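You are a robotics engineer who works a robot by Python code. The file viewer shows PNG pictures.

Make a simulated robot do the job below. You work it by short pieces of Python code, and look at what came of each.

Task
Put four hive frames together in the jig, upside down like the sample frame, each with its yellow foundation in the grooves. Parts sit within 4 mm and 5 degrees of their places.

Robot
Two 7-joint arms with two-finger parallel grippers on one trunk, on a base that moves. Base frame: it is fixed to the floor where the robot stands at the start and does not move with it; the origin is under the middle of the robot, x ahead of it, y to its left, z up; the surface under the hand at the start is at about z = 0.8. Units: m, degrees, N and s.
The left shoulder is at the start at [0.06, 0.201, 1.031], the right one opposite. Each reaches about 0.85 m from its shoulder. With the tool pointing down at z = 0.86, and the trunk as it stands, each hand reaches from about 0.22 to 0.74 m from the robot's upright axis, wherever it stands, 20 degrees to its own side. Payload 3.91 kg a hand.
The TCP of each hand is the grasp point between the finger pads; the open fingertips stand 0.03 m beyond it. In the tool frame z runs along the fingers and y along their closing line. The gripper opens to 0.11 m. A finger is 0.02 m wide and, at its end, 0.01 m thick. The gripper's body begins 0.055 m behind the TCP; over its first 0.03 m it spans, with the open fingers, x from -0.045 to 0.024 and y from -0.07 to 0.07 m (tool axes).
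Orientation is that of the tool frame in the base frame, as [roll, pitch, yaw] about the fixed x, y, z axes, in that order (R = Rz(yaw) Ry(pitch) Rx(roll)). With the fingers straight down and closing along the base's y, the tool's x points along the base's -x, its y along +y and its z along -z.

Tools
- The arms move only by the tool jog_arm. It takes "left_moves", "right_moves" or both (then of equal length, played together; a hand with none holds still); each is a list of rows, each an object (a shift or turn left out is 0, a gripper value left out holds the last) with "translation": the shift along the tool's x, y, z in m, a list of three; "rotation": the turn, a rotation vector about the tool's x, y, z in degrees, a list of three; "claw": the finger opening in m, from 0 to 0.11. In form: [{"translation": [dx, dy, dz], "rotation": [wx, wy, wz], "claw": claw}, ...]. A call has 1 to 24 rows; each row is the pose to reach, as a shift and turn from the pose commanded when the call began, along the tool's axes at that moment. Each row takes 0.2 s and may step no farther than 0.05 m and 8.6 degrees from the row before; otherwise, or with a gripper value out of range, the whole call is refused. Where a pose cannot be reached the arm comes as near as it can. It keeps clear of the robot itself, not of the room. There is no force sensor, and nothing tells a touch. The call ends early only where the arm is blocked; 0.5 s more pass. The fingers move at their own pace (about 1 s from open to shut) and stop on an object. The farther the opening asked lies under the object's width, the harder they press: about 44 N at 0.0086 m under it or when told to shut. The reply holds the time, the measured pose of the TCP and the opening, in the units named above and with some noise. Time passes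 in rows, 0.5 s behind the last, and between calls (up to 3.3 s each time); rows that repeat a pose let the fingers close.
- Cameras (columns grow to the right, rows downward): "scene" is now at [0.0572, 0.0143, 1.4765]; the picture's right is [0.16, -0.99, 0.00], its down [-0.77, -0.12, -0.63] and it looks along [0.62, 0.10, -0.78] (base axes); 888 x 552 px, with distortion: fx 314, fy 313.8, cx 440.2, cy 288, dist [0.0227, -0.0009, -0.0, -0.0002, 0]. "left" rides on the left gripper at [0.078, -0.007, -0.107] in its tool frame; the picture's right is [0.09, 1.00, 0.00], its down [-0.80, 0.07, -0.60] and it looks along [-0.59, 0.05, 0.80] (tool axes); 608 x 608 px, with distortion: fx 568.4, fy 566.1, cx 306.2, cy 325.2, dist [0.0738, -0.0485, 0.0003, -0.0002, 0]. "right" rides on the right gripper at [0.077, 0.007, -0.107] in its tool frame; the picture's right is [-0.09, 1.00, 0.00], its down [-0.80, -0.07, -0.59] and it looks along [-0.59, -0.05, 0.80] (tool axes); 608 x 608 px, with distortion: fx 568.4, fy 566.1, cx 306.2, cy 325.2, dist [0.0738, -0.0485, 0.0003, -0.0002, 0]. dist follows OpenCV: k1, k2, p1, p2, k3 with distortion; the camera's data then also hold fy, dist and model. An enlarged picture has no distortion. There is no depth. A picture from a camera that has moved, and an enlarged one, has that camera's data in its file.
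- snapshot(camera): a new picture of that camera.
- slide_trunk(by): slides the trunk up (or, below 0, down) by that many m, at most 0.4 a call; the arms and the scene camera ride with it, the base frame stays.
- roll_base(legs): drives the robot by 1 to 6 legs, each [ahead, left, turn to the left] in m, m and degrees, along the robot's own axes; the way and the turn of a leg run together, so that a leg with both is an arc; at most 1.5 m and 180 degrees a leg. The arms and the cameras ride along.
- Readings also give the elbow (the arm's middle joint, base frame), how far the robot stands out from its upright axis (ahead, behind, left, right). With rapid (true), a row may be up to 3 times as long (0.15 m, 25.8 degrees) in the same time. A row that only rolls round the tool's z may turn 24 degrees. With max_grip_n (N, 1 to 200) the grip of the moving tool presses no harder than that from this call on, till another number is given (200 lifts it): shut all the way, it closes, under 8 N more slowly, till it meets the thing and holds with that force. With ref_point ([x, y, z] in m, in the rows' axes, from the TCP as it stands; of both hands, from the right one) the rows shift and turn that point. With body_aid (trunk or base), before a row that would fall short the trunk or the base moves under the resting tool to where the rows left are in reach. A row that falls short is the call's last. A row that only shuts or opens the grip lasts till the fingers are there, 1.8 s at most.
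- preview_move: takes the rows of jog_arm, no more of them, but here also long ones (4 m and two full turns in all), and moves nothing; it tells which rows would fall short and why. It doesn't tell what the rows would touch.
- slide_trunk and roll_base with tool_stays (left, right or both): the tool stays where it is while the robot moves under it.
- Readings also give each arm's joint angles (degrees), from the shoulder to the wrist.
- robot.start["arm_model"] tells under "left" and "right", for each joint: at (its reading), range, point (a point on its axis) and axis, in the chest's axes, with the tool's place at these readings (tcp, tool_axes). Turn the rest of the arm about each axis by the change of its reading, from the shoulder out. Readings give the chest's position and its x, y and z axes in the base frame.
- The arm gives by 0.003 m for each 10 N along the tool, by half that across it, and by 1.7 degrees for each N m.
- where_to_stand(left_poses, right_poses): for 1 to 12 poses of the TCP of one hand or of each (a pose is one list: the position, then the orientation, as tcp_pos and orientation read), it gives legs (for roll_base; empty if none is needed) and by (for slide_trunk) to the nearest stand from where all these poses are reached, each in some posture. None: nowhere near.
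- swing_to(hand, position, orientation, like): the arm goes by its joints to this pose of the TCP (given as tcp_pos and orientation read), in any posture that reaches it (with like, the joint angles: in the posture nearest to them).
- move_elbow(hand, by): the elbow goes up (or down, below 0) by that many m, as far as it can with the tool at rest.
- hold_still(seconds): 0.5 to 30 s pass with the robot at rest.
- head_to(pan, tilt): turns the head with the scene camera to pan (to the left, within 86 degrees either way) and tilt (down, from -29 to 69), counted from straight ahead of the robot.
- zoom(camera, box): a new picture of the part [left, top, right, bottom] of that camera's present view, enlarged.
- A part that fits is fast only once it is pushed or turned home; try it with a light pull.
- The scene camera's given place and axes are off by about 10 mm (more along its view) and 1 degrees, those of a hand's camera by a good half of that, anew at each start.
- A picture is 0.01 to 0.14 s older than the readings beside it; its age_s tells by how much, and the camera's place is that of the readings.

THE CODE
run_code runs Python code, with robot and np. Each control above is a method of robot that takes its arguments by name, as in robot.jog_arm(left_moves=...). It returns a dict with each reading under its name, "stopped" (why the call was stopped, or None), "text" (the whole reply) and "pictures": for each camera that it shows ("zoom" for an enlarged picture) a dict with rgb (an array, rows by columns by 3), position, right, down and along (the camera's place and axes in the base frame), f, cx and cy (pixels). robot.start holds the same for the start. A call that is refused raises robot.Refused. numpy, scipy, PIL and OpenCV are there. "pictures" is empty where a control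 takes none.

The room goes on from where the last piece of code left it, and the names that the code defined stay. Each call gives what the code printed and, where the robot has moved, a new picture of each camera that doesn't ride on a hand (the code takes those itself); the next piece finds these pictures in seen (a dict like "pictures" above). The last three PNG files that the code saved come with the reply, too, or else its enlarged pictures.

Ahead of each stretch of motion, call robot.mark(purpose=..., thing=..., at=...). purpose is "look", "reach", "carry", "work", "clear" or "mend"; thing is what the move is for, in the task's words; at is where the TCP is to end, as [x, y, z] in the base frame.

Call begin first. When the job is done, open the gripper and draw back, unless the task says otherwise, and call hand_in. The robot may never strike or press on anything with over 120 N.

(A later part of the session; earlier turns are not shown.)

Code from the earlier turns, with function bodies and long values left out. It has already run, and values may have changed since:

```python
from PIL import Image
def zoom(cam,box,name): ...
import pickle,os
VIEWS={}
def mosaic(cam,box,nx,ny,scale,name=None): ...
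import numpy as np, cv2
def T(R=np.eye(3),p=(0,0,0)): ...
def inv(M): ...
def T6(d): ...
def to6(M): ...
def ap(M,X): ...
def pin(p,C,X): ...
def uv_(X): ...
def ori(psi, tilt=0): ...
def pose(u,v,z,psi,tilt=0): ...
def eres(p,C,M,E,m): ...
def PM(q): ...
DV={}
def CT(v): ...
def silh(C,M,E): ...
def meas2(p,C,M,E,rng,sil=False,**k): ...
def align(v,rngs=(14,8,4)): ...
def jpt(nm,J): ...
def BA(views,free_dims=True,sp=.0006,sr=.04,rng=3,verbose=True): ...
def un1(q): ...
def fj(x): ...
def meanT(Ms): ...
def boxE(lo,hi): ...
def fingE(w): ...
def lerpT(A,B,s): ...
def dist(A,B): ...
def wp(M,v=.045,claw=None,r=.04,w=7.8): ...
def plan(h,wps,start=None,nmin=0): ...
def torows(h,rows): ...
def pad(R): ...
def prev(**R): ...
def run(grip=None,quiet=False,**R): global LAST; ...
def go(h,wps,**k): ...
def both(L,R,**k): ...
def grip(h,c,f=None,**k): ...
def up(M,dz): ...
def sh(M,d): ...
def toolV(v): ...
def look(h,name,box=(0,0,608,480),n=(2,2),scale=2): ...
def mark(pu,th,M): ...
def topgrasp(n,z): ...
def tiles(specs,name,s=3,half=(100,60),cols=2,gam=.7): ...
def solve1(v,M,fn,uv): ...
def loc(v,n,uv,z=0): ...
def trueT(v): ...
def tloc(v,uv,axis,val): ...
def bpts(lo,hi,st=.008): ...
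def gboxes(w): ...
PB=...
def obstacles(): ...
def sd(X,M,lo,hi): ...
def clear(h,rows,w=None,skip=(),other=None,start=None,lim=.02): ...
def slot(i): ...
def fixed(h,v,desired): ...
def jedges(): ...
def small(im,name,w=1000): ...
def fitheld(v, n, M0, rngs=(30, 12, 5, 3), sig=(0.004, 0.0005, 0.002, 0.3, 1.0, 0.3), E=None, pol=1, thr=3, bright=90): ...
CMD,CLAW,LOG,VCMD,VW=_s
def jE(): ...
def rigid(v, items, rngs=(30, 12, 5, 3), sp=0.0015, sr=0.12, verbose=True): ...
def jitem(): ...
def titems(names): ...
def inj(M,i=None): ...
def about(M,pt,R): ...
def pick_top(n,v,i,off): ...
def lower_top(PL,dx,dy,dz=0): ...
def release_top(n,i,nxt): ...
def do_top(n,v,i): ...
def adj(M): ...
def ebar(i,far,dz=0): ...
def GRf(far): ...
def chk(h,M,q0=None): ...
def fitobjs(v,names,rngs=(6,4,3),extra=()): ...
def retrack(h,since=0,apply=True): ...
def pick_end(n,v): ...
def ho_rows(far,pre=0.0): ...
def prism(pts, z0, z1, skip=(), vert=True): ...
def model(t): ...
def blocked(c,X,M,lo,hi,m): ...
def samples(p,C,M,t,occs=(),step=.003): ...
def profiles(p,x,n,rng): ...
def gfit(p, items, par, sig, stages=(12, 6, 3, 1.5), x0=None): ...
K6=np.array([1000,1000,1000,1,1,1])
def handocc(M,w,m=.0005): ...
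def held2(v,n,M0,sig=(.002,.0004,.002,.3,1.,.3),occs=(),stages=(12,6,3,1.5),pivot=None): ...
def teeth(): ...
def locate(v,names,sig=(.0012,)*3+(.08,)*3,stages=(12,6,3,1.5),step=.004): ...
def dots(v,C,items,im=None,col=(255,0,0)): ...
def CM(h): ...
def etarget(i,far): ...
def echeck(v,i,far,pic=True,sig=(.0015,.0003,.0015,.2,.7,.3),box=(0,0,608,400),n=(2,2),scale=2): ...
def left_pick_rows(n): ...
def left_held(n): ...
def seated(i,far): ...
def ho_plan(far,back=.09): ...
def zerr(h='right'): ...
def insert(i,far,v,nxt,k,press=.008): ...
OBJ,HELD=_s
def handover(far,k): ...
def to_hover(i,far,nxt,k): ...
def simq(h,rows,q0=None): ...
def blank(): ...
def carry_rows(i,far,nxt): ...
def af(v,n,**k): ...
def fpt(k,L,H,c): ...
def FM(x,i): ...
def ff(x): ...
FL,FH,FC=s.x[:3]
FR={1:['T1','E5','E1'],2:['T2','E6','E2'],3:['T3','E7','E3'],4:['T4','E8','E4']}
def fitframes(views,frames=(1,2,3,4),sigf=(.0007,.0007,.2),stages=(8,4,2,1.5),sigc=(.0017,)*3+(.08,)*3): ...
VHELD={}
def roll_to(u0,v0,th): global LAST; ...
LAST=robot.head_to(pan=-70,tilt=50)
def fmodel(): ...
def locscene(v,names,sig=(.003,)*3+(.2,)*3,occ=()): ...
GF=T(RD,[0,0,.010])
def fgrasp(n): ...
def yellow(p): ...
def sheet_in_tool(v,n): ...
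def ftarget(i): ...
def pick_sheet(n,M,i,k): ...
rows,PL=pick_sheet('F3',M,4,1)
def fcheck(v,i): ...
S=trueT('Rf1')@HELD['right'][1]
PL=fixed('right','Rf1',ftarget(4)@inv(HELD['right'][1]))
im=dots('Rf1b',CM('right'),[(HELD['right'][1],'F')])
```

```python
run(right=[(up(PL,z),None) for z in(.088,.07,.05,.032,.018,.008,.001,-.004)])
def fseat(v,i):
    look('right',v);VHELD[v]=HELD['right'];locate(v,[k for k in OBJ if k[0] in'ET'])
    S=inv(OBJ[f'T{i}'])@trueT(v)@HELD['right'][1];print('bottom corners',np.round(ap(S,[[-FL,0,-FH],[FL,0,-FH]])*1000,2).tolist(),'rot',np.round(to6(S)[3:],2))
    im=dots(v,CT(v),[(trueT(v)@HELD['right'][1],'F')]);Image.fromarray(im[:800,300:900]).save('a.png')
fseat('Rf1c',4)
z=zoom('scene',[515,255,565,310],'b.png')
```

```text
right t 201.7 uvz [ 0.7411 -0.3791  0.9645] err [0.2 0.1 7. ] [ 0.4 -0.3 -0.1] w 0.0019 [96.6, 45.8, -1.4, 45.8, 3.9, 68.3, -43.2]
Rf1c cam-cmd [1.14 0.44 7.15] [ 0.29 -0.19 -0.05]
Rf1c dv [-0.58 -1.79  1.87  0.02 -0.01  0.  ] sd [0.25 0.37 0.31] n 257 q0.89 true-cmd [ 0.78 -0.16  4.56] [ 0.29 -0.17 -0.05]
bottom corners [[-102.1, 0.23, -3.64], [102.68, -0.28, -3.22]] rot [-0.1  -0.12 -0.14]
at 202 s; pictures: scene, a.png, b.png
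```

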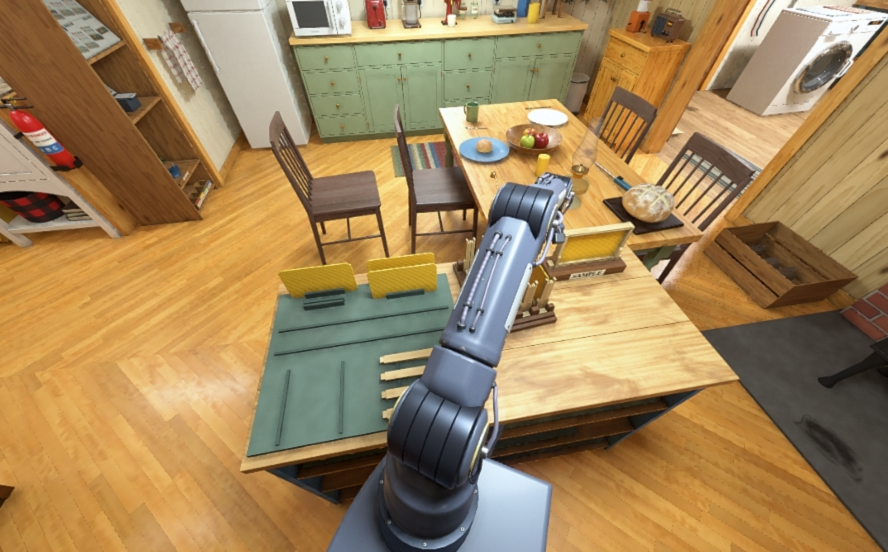

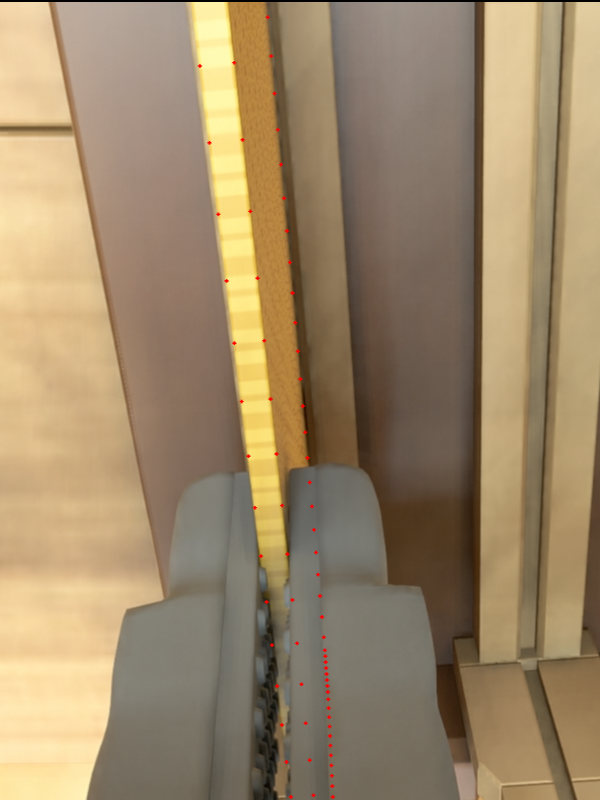

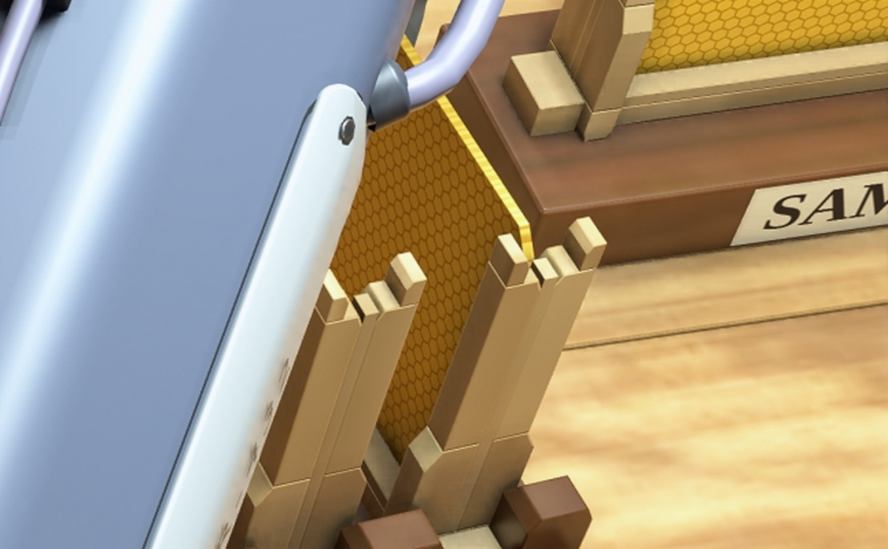

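```python
def release_sheet(i,k,nxt):
    P=up(CMD['right'],.004);n=HELD['right'][0];mark('clear','foundation %d'%k,up(P,.06))
    run(right=[(up(P,.0005),None),(up(P,.0005),.02)],quiet=True);OBJ[n]=ftarget(i);FR[i].append(n);HELD['right']=None
    if nxt:
        H=up(fgrasp(nxt),.065);mark('reach','foundation %d'%(k+1),fgrasp(nxt))
        rows=plan('right',[wp(up(P,.075),v=.035,r=.035),wp(up(H,.025),r=.025),wp(H,v=.02)]);c=clear('right',rows);print(len(rows),c);t=prev(right=rows);assert 'every row' in t,t
        run(right=rows);v='R'+nxt;look('right',v);return sheet_in_tool(v,nxt)
M,dx=release_sheet(4,1,'F4');print(to6(M)*K6)
def sceneframes(v,box=(440,215,570,345)):
    mosaic('scene',list(box),2,2,6,v);DV[v]=DV['S5'].copy();locscene(v,[k for k in OBJ if k[0] in 'ET'],sig=(.002,)*3+(.1,)*3)
    p=VIEWS[v];C=CT(v)
    for i in FR:
        for n in FR[i]:
            if n[0] in 'FB':
                P0,nr=samples(p,C,OBJ[n],n[0],teeth()+[(M,lo,hi,.001) for k,M in OBJ.items() if k!=n for lo,hi in PB[k[0]]],.003)
                x,sd_,k,q=gfit(p,[(P0,nr,lambda x:pin(p,C,ap(OBJ[n]@T6(x),P0)))],None,(.001,.0004,.002,.1,.7,.15));print(i,n,np.round(x*K6,2),'sd',np.round(sd_*K6,2),k,round(q,2))
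sceneframes('S7');Image.fromarray(VIEWS['S7']['rgb'][:,200:900]).save('a.png')
```

```text
18 {'hand-F3': (7.9, 1)}
right t 206.6 uvz [0.8251 0.2536 1.01  ] err [1.4 0.3 1.2] [-0.1  0.1  0.1] w 0.0203 [33.2, 58.8, 11.1, 29.1, -27.3, 83.2, -57.0]
RF4 cam-cmd [0.32 1.16 2.64] [-0.14  0.12  0.06]
side 1.56 yaw 0.08 thick 3.08 res 0.01  along 2.51 [634. 803.]
[  0.9921   1.6941  77.6406   0.2317 179.8775   0.087 ]
S7 [ 0.06  0.48  0.89 -0.01  0.   -0.03] 1279 0.94
4 F3 [-0.06 -0.11  1.7   0.01 -0.07  0.  ] sd [0.84 0.36 0.6  0.1  0.34 0.14] 65 0.92
at 207 s; pictures: scene, a.png
```

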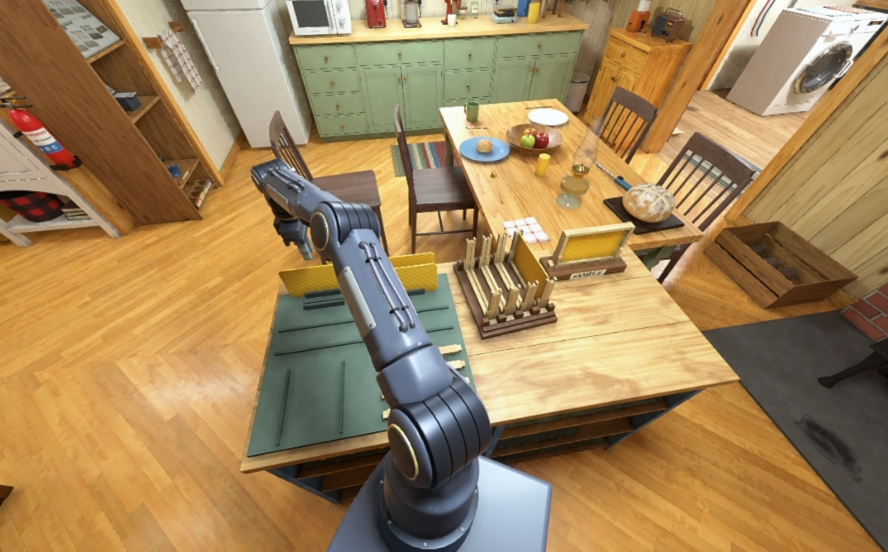

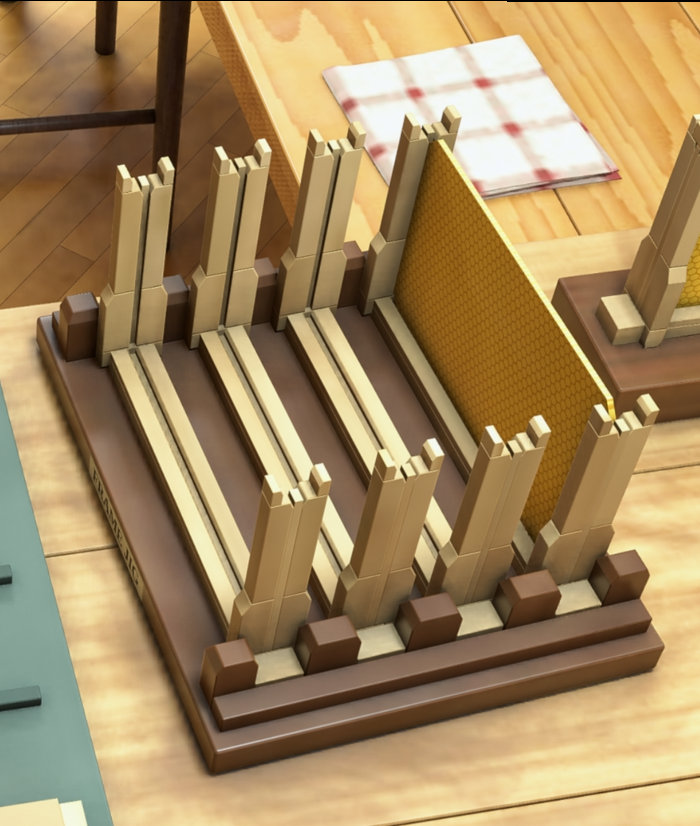

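```python
rows,PL=pick_sheet('F4',M,3,2)
mark('carry','foundation 2',PL);run(right=rows);fcheck('Rf2',3)
```

```text
right t 209.7 uvz [0.8223 0.255  0.9452] err [0.3 1.8 1.4] [-0.2  0.1 -0.1] w 0.002 [35.0, 63.1, 10.5, 32.0, -27.2, 76.0, -56.6]
20 {'F4-mat': (-0.2, 1), 'F4-E7': (7.0, 20), 'F4-E3': (7.0, 20), 'F4-table': (18.3, 1), 'F4-F1': (24.3, 5)}
right t 214.1 uvz [ 0.7395 -0.3264  1.1006] err [1.4 0.9 2.1] [ 0.2 -0.1 -0. ] w 0.002 [88.7, 30.1, -8.6, 50.1, 6.2, 79.9, -40.4]
Rf2 cam-cmd [1.71 1.17 3.2 ] [ 0.16 -0.09 -0.03]
Rf2 dv [-0.94 -1.87  2.08  0.01  0.02 -0.1 ] sd [0.29 0.36 0.23] n 512 q0.82 true-cmd [1.43 0.27 0.41] [ 0.19 -0.07 -0.12]
bottom corners [[-100.77, -0.51, 133.28], [104.0, -0.08, 133.54]] rot [-0.19 -0.07  0.12]
at 214 s; pictures: scene, a.png
```

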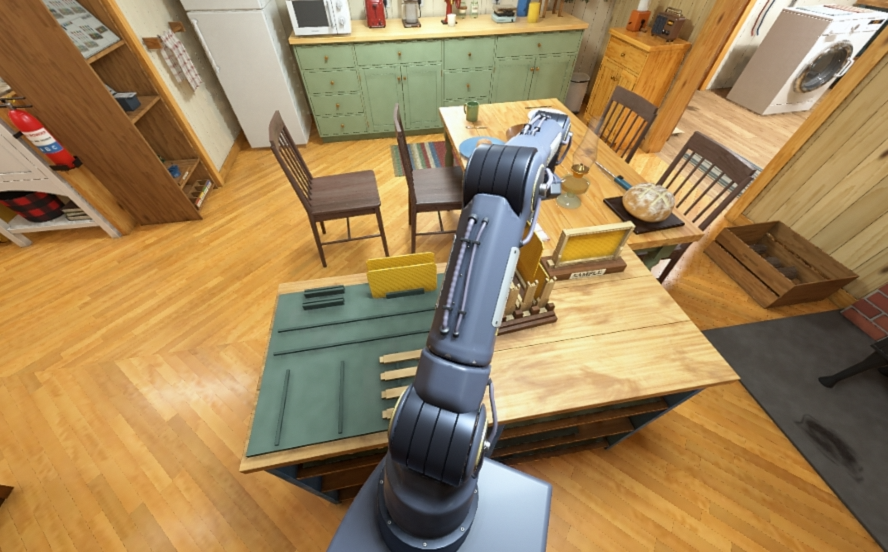

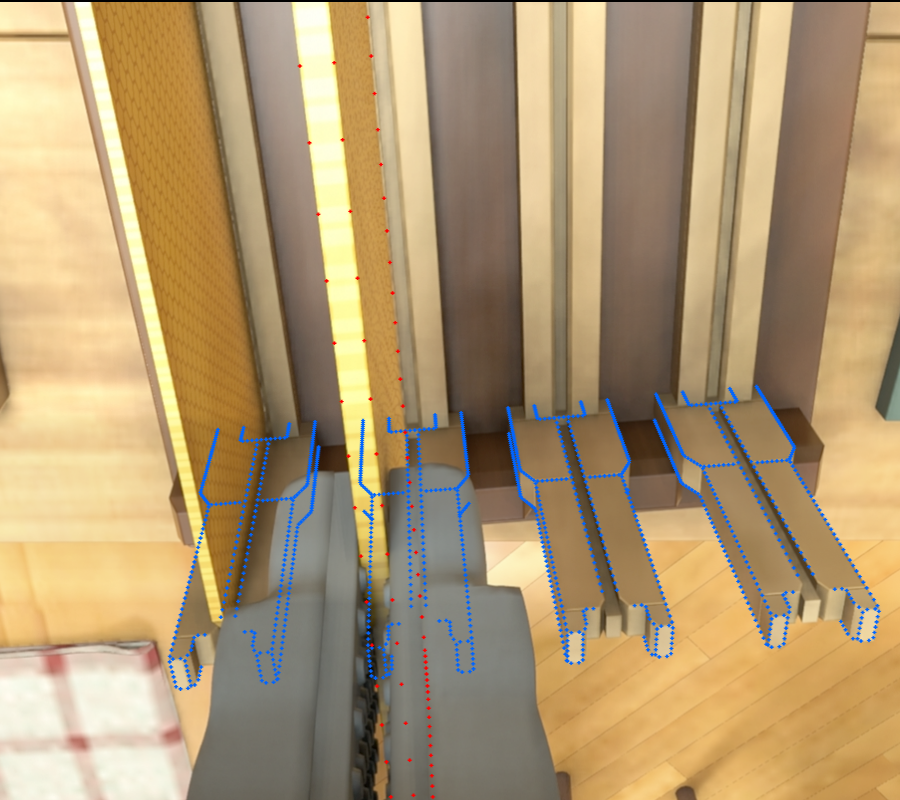

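```python
def put_sheet(i,v,k):
    PL=fixed('right',v,ftarget(i)@inv(HELD['right'][1]));mark('work','foundation %d'%k,PL);z0=zerr()
    run(right=[(up(PL,z),None) for z in(.133,.126,.118,.110,.100)],quiet=True);print('z err',round(z0*1000,1),round(zerr()*1000,1))
    assert zerr()<.0045
    run(right=[(up(PL,z),None) for z in(.088,.07,.05,.032,.018,.008,.001,-.004)]);fseat(v+'c',i)
put_sheet(3,'Rf2',2)
z=zoom('scene',[505,250,565,315],'b.png')
```

```text
z err 2.1 1.4
right t 217.4 uvz [ 0.7372 -0.3255  0.9638] err [0.7 1.6 6.7] [ 0.1 -0.3 -0.3] w 0.002 [88.7, 39.4, -8.2, 58.7, 7.7, 62.3, -41.6]
Rf2c cam-cmd [1.83 3.36 8.52] [ 0.05 -0.12 -0.32]
Rf2c dv [-2.56 -2.05  1.74  0.02 -0.04 -0.04] sd [0.26 0.36 0.24] n 270 q0.80 true-cmd [1.18 0.72 5.87] [ 0.1  -0.1  -0.33]
bottom corners [[-102.71, 0.77, -2.59], [102.07, 1.51, -2.49]] rot [ 0.09 -0.03  0.21]
at 217 s; pictures: scene, a.png, b.png
```

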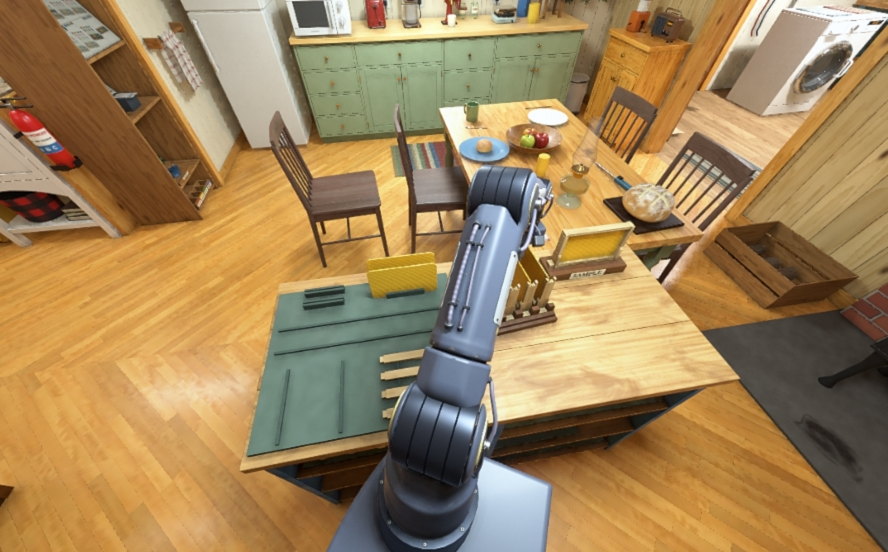

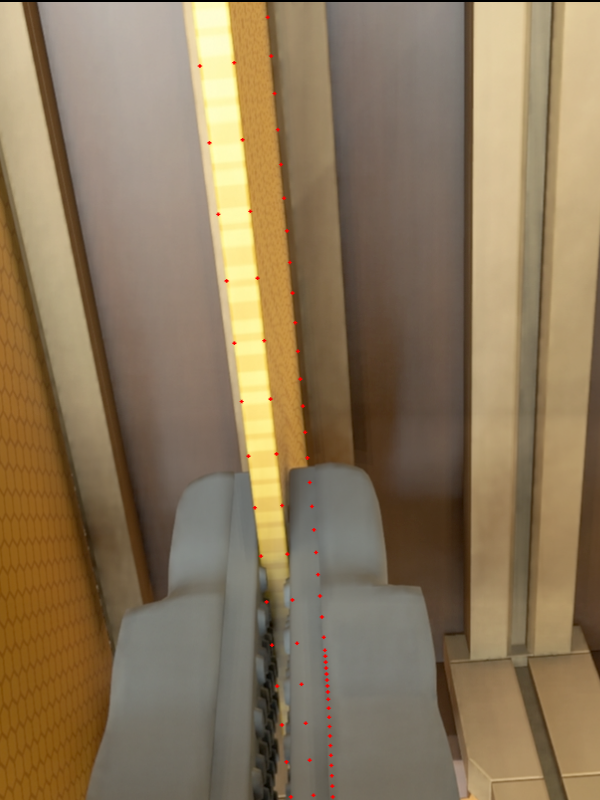

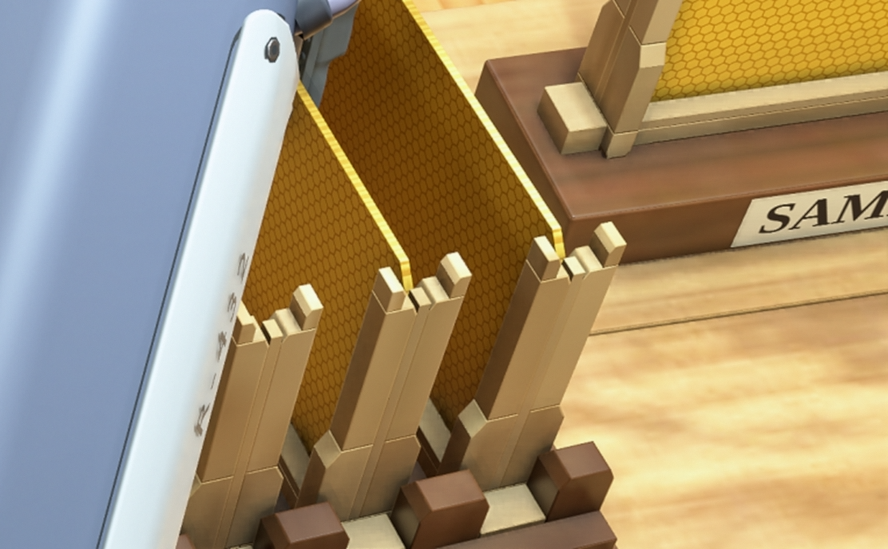

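```python
M,dx=release_sheet(3,2,'F1');print(to6(M)*K6)
def pick_sheet(n,M,i,k):
    Gc=CMD['right']@T(p=[0,M[1,3],.065]);Gc=T(ori(90),Gc[:3,3])
    go('right',[wp(up(Gc,.035),v=.03,r=.01),wp(Gc,v=.02)],quiet=True);grip('right',0.0,f=20)
    assert .0003<LAST['right_width']<.005,LAST['right_width']
    Mh=inv(GF);HELD['right']=(n,Mh);PL=ftarget(i)@GF;H=up(PL,.137);del OBJ[n]
    ug,vg,_=uv_(Gc[:3,3])
    wps=[wp(up(Gc,.035),v=.02,r=.01),wp(up(Gc,.13),r=.03),wp(pose(ug-.015,vg-.03,1.13,80),r=.04),wp(up(H,.025),r=.025),wp(H,v=.015)]
    rows=plan('right',wps);c=clear('right',rows,w=.003,lim=.025);print(len(rows),c);t=prev(right=rows);assert 'every row' in t,t
    assert all(v[0]>14 or v[1]>=len(rows)-1 or 'mat' in k_ for k_,v in c.items())
    return rows,PL
assert abs(M[1,3])<.005 and abs(dx)<.005
rows,PL=pick_sheet('F1',M,2,3)
mark('carry','foundation 3',PL);run(right=rows);fcheck('Rf3',2)
```

```text
15 {'hand-F4': (8.1, 1)}
right t 221.8 uvz [0.777  0.0036 1.0101] err [0.  0.8 1.3] [-0.2  0.2  0.2] w 0.02 [57.4, 30.5, 5.8, 73.2, -17.2, 61.3, -76.5]
RF1 cam-cmd [0.84 2.61 2.17] [-0.22  0.09  0.08]
side 1.15 yaw -0.03 thick 3.10 res 0.01  along -9.83 [628. 756.]
[  2.4851   1.6879  77.1711   0.0678 179.9062  -0.4987]
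Traceback (most recent call last):
  File "code80", line 13, in <module>
    assert abs(M[1,3])<.005 and abs(dx)<.005
           ^^^^^^^^^^^^^^^^^^^^^^^^^^^^^^^^^
AssertionError
at 222 s; pictures: scene, 664_zoom.png, 665_zoom.png, 666_zoom.png
```

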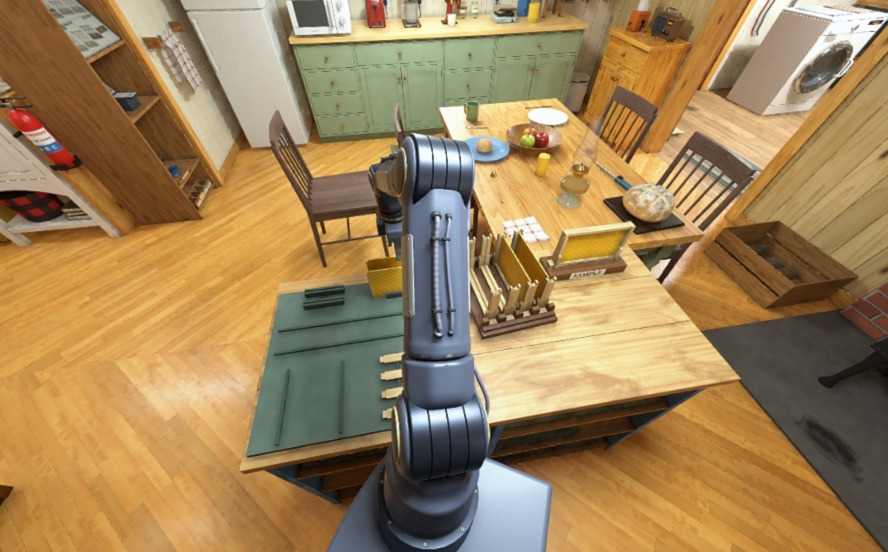

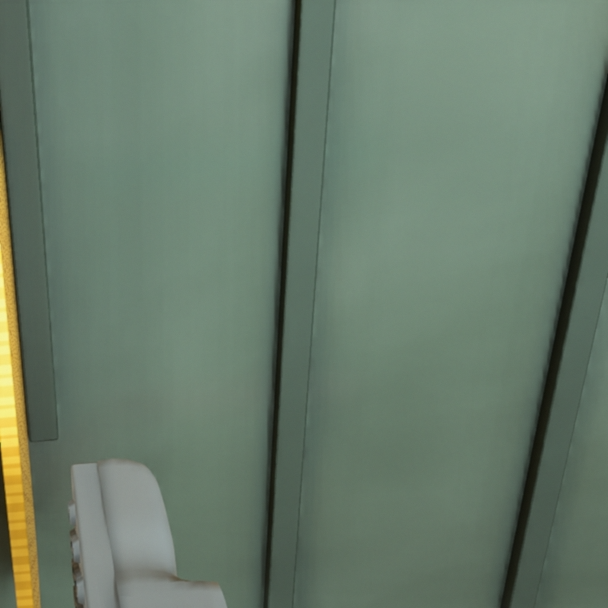

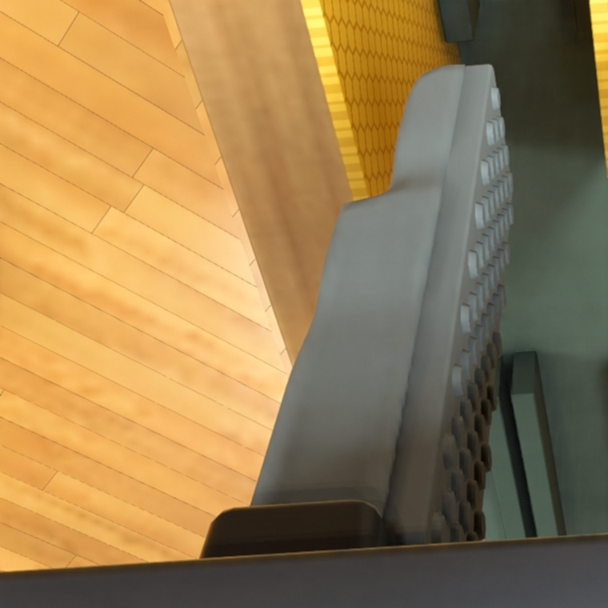

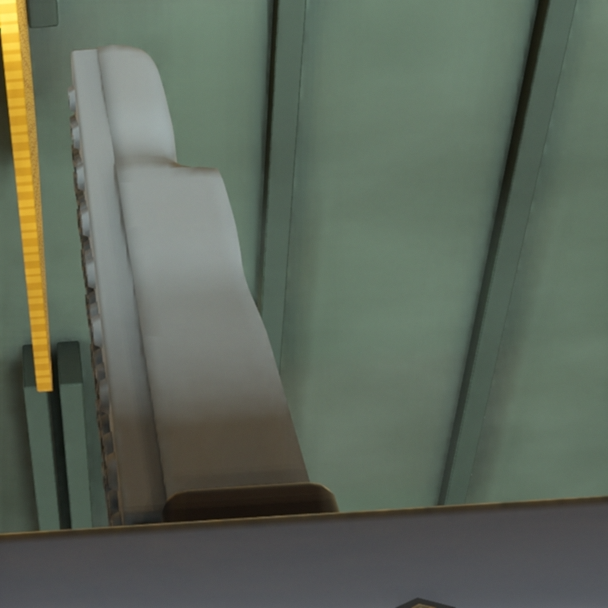

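```python
def yellow(p):
    r=p['rgb'].astype(np.float32);return r[...,0]-r[...,2]
M,dx=sheet_in_tool('RF1','F1');blank()
assert abs(M[1,3])<.005 and 0<dx<.006
rows,PL=pick_sheet('F1',M,2,3)
mark('carry','foundation 3',PL);run(right=rows);fcheck('Rf3',2)
```

```text
side 1.15 yaw -0.03 thick 3.10 res 0.01  along 3.37 [633. 802.]
right t 224.3 uvz [0.7768 0.0047 0.9452] err [1.5 2.  1.4] [-0.1  0.1  0.2] w 0.0019 [59.7, 36.8, 7.1, 75.2, -19.8, 53.1, -74.7]
18 {'F1-mat': (-0.4, 1), 'F1-E6': (7.0, 18), 'F1-E2': (7.0, 18), 'F1-table': (18.1, 1)}
right t 228.3 uvz [ 0.7353 -0.2751  1.0994] err [2.1 0.8 0.9] [ 0.2  0.2 -0.2] w 0.0019 [80.8, 24.5, -11.5, 60.9, 4.7, 75.0, -36.1]
Rf3 cam-cmd [2.58 0.73 1.34] [ 0.32  0.19 -0.22]
Rf3 dv [-0.52 -1.14  0.8   0.03  0.05 -0.06] sd [0.31 0.36 0.19] n 404 q0.77 true-cmd [ 2.08  0.32 -0.02] [ 0.31  0.22 -0.3 ]
bottom corners [[-100.79, -1.11, 133.38], [103.98, -0.04, 132.59]] rot [-0.31  0.22  0.3 ]
at 228 s; pictures: scene, a.png
```

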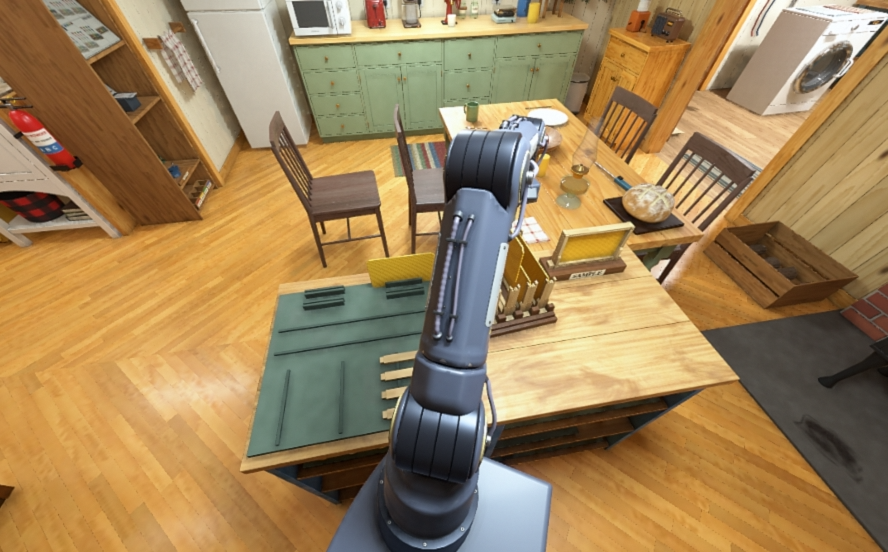

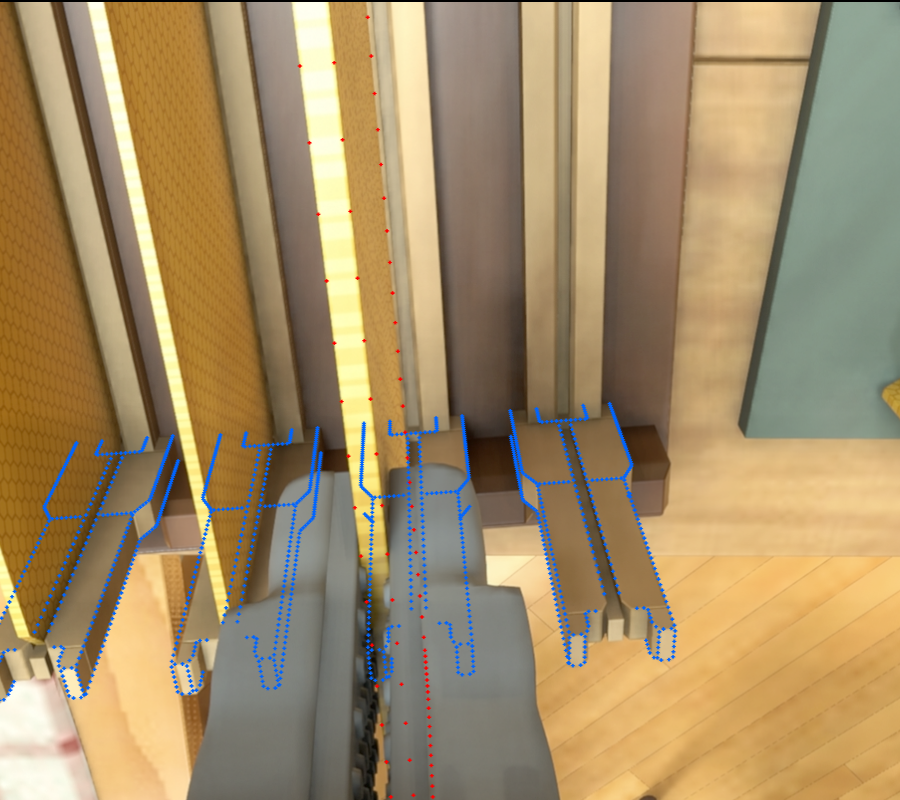

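```python
put_sheet(2,'Rf3',3)
z=zoom('scene',[490,250,560,320],'b.png');os.remove('a.png')
```

```text
z err 0.9 0.3
right t 232.0 uvz [ 0.7326 -0.2741  0.9644] err [1.  1.4 6.9] [ 0.1 -0.5 -0. ] w 0.0019 [83.3, 34.4, -8.5, 69.2, 6.0, 56.3, -36.8]
Rf3c cam-cmd [1.08 1.18 8.3 ] [ 0.15 -0.42 -0.03]
Rf3c dv [-1.62 -1.88  0.39  0.01 -0.09 -0.07] sd [0.29 0.37 0.33] n 149 q0.81 true-cmd [-0.21 -0.65  6.84] [ 0.26 -0.39 -0.03]
bottom corners [[-102.81, 0.58, -2.24], [101.95, -0.4, -0.05]] rot [ 0.05 -0.61 -0.27]
at 232 s; pictures: scene, b.png
```

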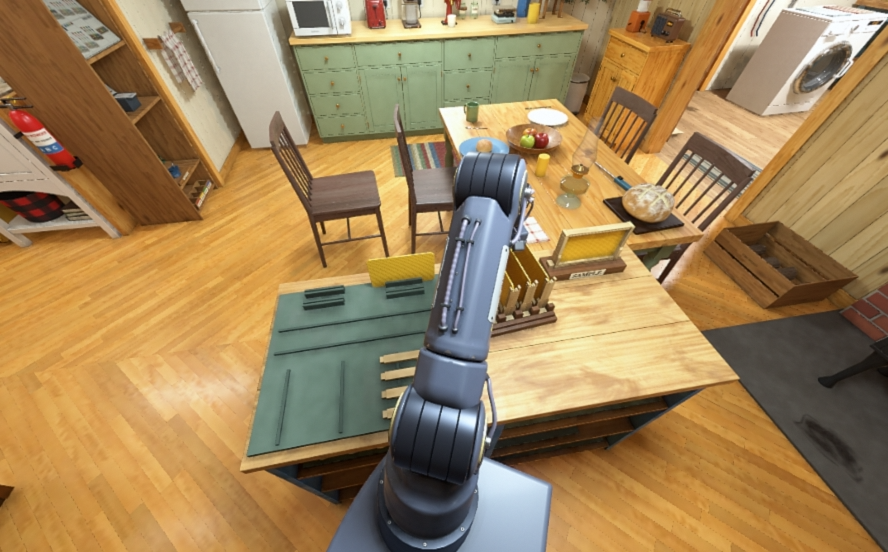

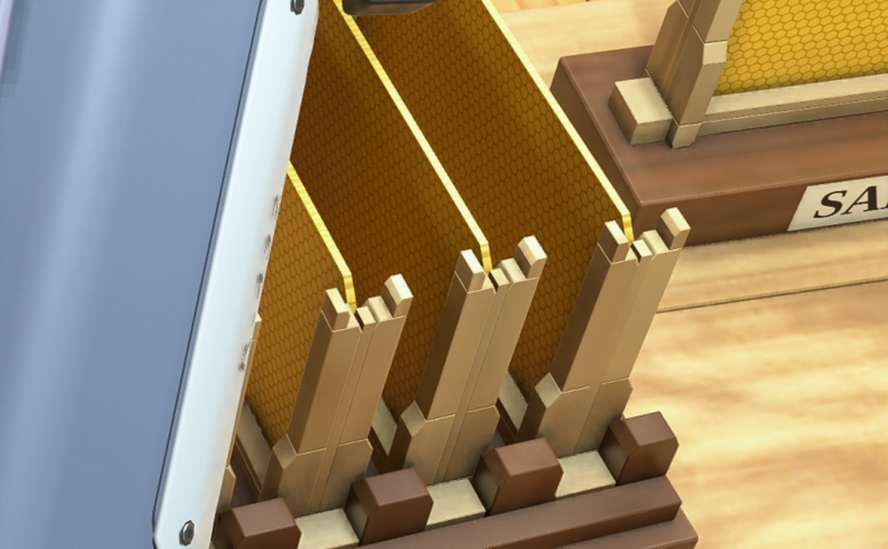

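```python
ims=[]
for v in('Rf1c','Rf2c','Rf3c'):
    im=(255*(VIEWS[v]['rgb']/255.)**.75).astype(np.uint8);ims.append(cv2.resize(im[:480,470:680],None,fx=2,fy=2,interpolation=cv2.INTER_CUBIC))
Image.fromarray(np.hstack(ims)).save('a.png')
print([r['right_tcp_pos'][2] for c,r in LOG if r['time_s'] in(201.7,217.4,232.0)])
```

```text
[0.9645, 0.9638, 0.9644]
at 232 s; pictures: a.png
```

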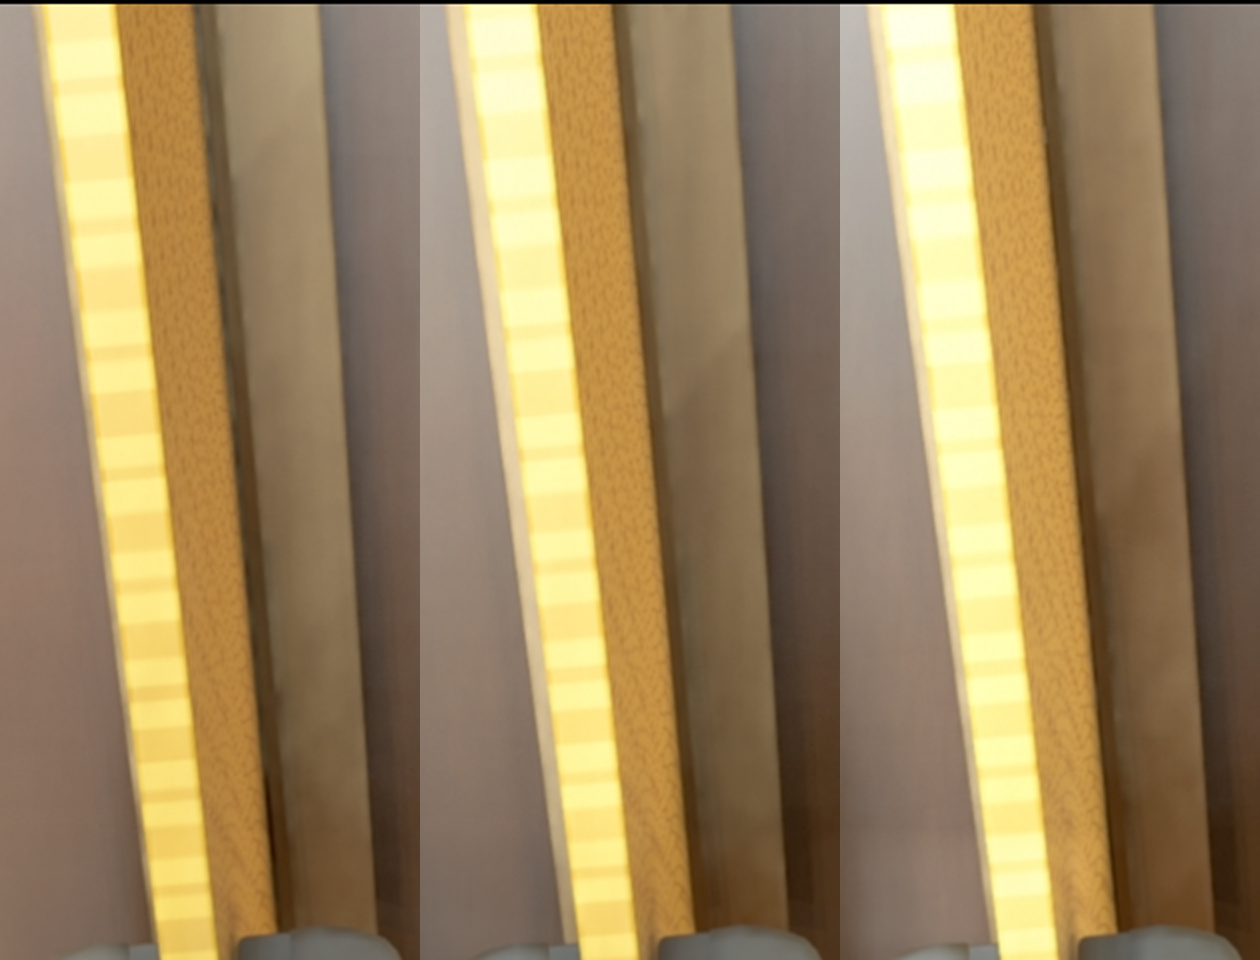

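```python
M,dx=release_sheet(2,3,'F2');print(to6(M)*K6);blank()
zoom('scene',[470,225,560,320],'b.png')
assert abs(M[1,3])<.005 and -.001<dx<.006
rows,PL=pick_sheet('F2',M,1,4)
mark('carry','foundation 4',PL);run(right=rows);fcheck('Rf4',1)
```

```text
15 {'hand-F1': (7.7, 1)}
right t 236.4 uvz [0.8255 0.0049 1.011 ] err [1.2 2.1 2.2] [ 0.   0.1 -0.1] w 0.0201 [57.0, 38.3, 5.4, 58.1, -16.4, 68.1, -79.4]
RF2 cam-cmd [0.36 1.33 3.05] [-0.05  0.05 -0.13]
side 2.35 yaw 0.00 thick 3.10 res 0.01  along 2.29 [636. 799.]
[  1.2582   2.6485  78.0793  -0.2028 179.9476   1.0373]
right t 239.4 uvz [0.8214 0.0049 0.9442] err [-0.3  2.1  0.4] [-0.   0.1 -0. ] w 0.0019 [58.0, 43.5, 4.5, 60.9, -16.9, 59.9, -78.7]
18 {'F2-mat': (-0.4, 1), 'F2-E5': (7.0, 18), 'F2-E1': (7.0, 18), 'F2-table': (18.1, 1)}
right t 243.4 uvz [ 0.728  -0.2208  1.0977] err [-0.   2.8 -0.8] [-0.1  0.2 -0.1] w 0.0021 [75.3, 19.6, -9.7, 69.7, 1.3, 71.2, -29.1]
Rf4 cam-cmd [ 1.7   1.29 -0.02] [-0.16  0.27 -0.11]
Rf4 dv [-1.48 -1.12 -1.28  0.01 -0.01  0.05] sd [0.41 0.45 0.44] n 233 q0.57 true-cmd [ 0.03 -0.22  0.34] [-0.18  0.27 -0.06]
bottom corners [[-103.0, 0.07, 133.83], [101.78, 0.29, 132.86]] rot [0.18 0.27 0.06]
at 243 s; pictures: scene, b.png, a.png
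```

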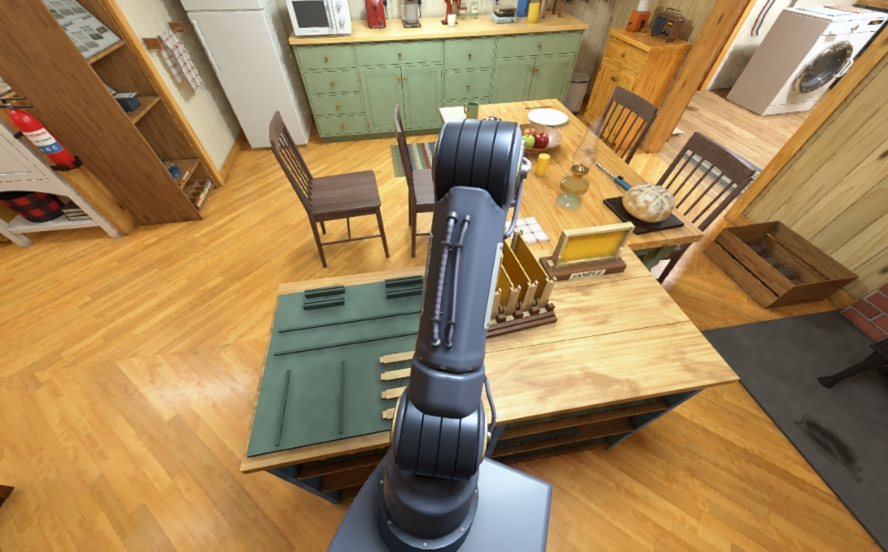

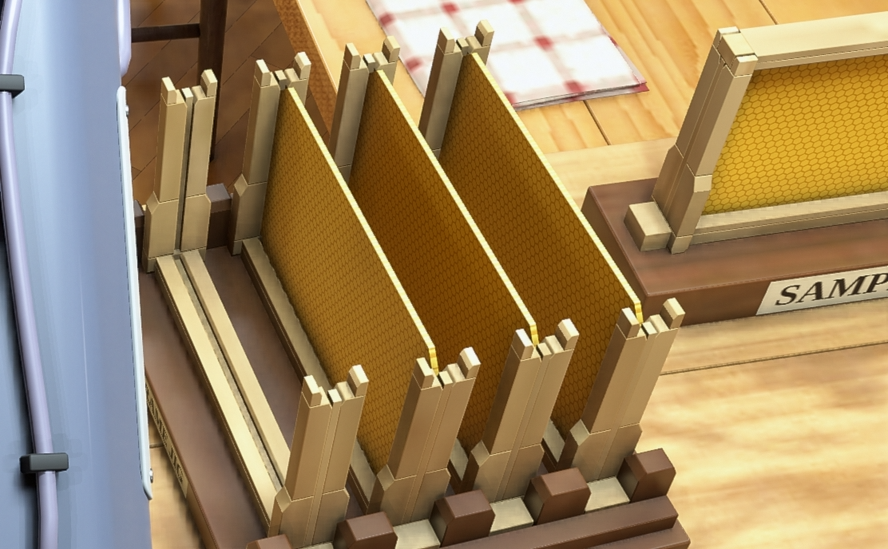

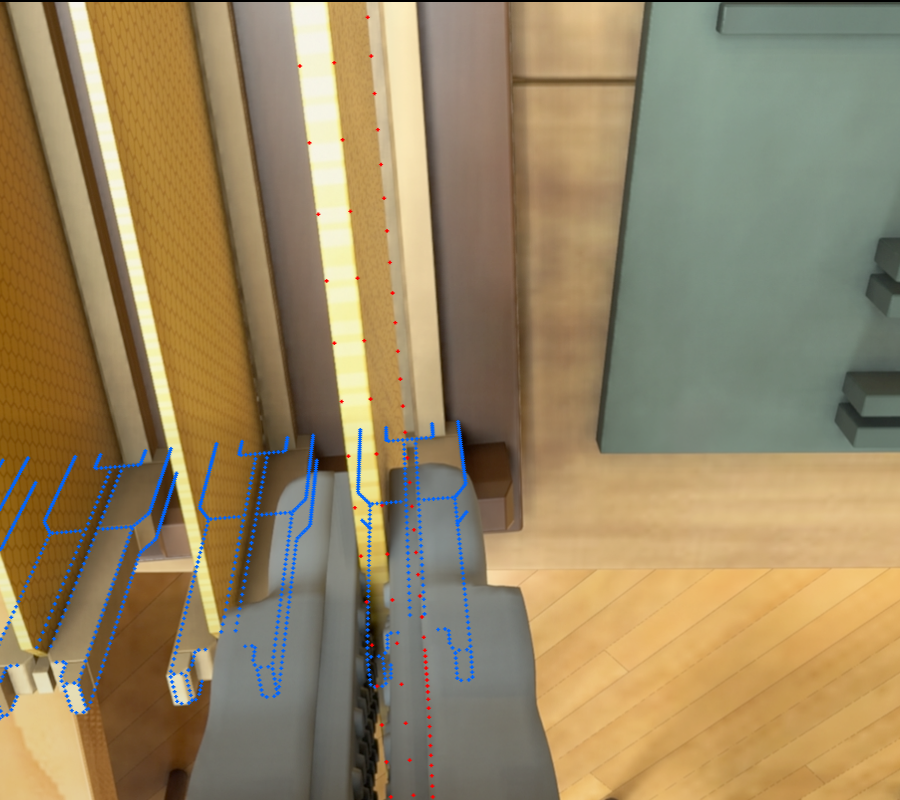

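```python
fitframes(['Rf4'],sigf=(.0005,.0005,.15))
S=inv(OBJ['T1'])@trueT('Rf4')@HELD['right'][1];print('bottom corners',np.round(ap(S,[[-FL,0,-FH],[FL,0,-FH]])*1000,2).tolist(),'rot',np.round(to6(S)[3:],2))
mosaic('scene',[490,230,565,320],1,2,6,'S8');DV['S8']=DV['S5'].copy();locscene('S8',['E2','E3','E4','E8'],sig=(.002,)*3+(.1,)*3)
im=dots('S8',CT('S8'),[(OBJ[k],'E') for k in('E2','E3','E4')],col=(0,100,255));im=dots('S8',CT('S8'),[(up(OBJ[k],.0017),'F') for k in('F1','F3','F4')],im=im)
Image.fromarray(cv2.resize(im[200:460,170:620],None,fx=3,fy=3,interpolation=cv2.INTER_CUBIC)).save('a.png')
```

```text
q 0.9
Rf4 [-1.2  -1.05  0.56  0.01 -0.02 -0.01]
1 [ 0.02 -0.01  0.02] [-0.8  -0.36 14.    0.    0.   -0.12]
2 [-0.08 -0.1  -0.08] [-0.27 -0.9  14.    0.    0.    0.01]
3 [0.23 0.53 0.12] [ 0.44  0.35 14.    0.    0.    0.08]
4 [-0.12 -0.32 -0.07] [-0.94 -0.71 14.    0.    0.   -0.03]
bottom corners [[-101.88, 0.11, 132.4], [102.89, 0.42, 131.4]] rot [0.14 0.28 0.09]
S8 [-1.32 -0.26 -2.24 -0.02  0.04  0.12] 390 0.83
at 243 s; pictures: a.png
```

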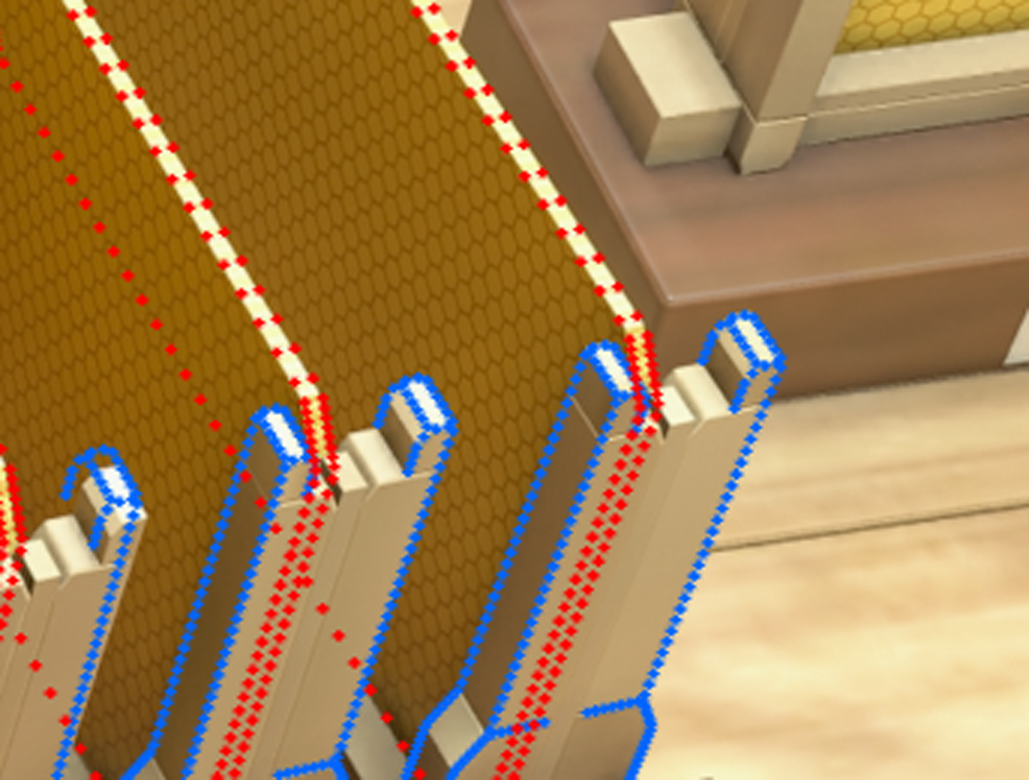

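```python
def tilts(v,names,occ=()):
    p=VIEWS[v];C=CT(v)
    for n in names:
        oc=teeth()+list(occ)+[(M,lo,hi,.001) for k,M in OBJ.items() if k!=n for lo,hi in PB[k[0]]]
        if p['cam']!='scene': oc+=handocc(trueT(v),VW[v],.002)
        P0,nr=samples(p,C,OBJ[n],'E',oc,.003)
        x,sd_,k,q=gfit(p,[(P0,nr,lambda x:pin(p,C,ap(OBJ[n]@T6(x),P0)))],None,(.0007,.0004,.0004,.3,1.,.4))
        print(n,'top shift (up,across,inward)',np.round((ap(T6(x),[.121,0,-.005])-[.121,0,-.005])*1000,2),np.round(x*K6,2),'sd',np.round(sd_[3:],2),k,round(q,2))
locscene('S8',['E3','E4','E8'],sig=(.002,)*3+(.1,)*3);tilts('S8',['E2','E3','E4','E8','E7']);tilts('Rf4',['E6','E7'])
im=dots('S8',CT('S8'),[(OBJ[k],'E') for k in('E2','E3','E4')],col=(0,100,255))
Image.fromarray(cv2.resize(im[250:620,60:480],None,fx=2.5,fy=2.5,interpolation=cv2.INTER_CUBIC)).save('a.png')
```

```text
S8 [ 0.08  0.29 -0.45 -0.02  0.01  0.01] 286 0.95
E2 top shift (up,across,inward) [-0.35  0.32 -3.49] [-0.16  0.1  -0.14  0.01  1.59  0.1 ] sd [0.29 0.3  0.21] 142 0.92
E3 top shift (up,across,inward) [-0.11 -0.01 -0.22] [-0.11  0.04 -0.11  0.    0.05 -0.02] sd [0.28 0.29 0.22] 144 0.95
E4 top shift (up,across,inward) [-0.01  0.01  0.23] [-0.02 -0.07  0.03 -0.01 -0.09  0.04] sd [0.28 0.29 0.23] 140 0.96
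E8 top shift (up,across,inward) [ 0.04 -0.09 -0.13] [ 0.04 -0.06  0.02 -0.    0.07 -0.01] sd [0.3  0.42 0.25] 103 0.96
E7 top shift (up,across,inward) [ 0.03 -0.43  1.02] [-0.01 -0.15  0.08 -0.02 -0.44 -0.13] sd [0.3  0.51 0.28] 111 0.29
E6 top shift (up,across,inward) [ 0.1  -0.23 -0.26] [ 0.11 -0.08 -0.04 -0.    0.1  -0.07] sd [0.3  0.3  0.16] 27 0.97
E7 top shift (up,across,inward) [0.18 0.18 0.17] [ 0.18  0.07  0.15 -0.17 -0.01  0.06] sd [0.26 0.2  0.13] 126 0.81
at 243 s; pictures: a.png
```

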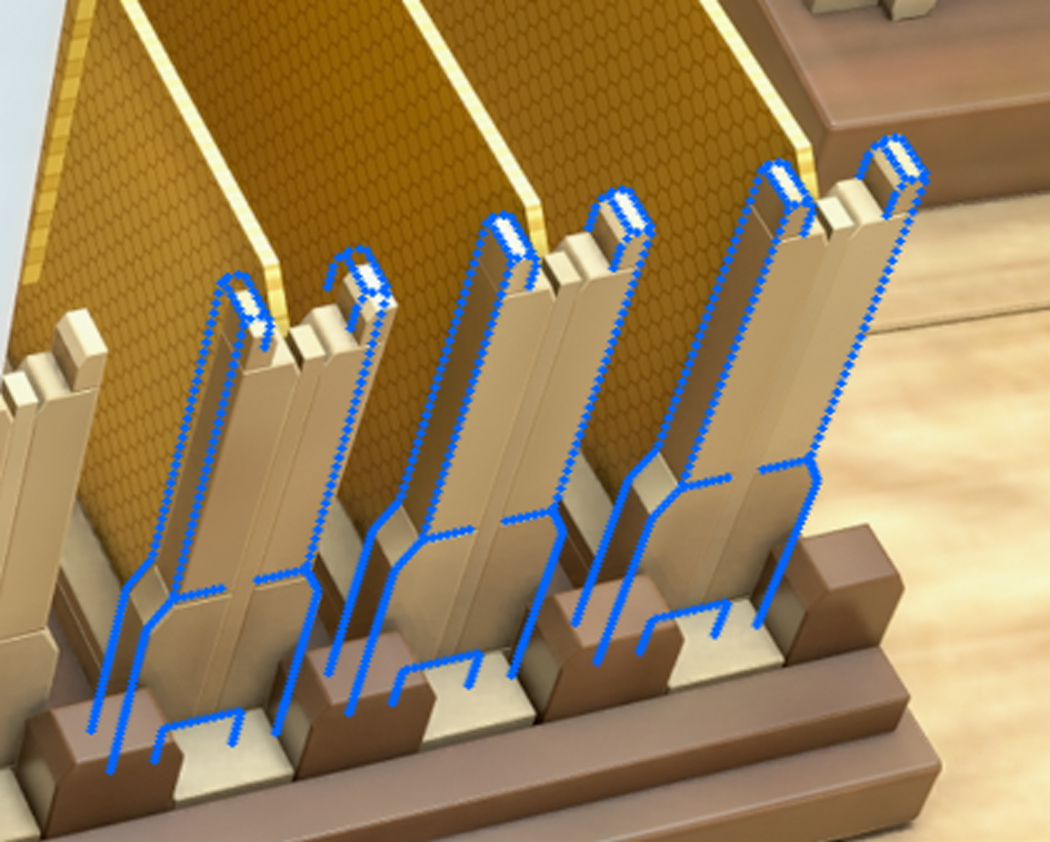

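```python
mosaic('scene',[480,215,530,305],1,2,6,'S9');DV['S9']=DV['S8'].copy()
S=trueT('Rf4')@HELD['right'][1];p=VIEWS['S9']
im=dots('S9',CT('S9'),[(OBJ[k],'E') for k in('E1','E3')],col=(0,100,255));im=dots('S9',CT('S9'),[(S,'F')],im=im)
g=(255*(p['rgb']/255.)**.75).astype(np.uint8)
Image.fromarray(cv2.resize(np.hstack([g[:560,200:420],im[:560,200:420]]),None,fx=2.2,fy=2.2,interpolation=cv2.INTER_CUBIC)).save('a.png')
print(pin(p,CT('S9'),ap(S,[[-FL,0,-FH+FC],[-FL+.002,0,-FH+FC],[-FL,.002,-FH+FC],[-FL,0,-FH+FC+.002]])))
```

```text
[[204.9214 449.941 ]
 [203.2127 446.5484]
 [200.5622 450.8542]
 [205.5351 446.898 ]]
at 243 s; pictures: a.png
```

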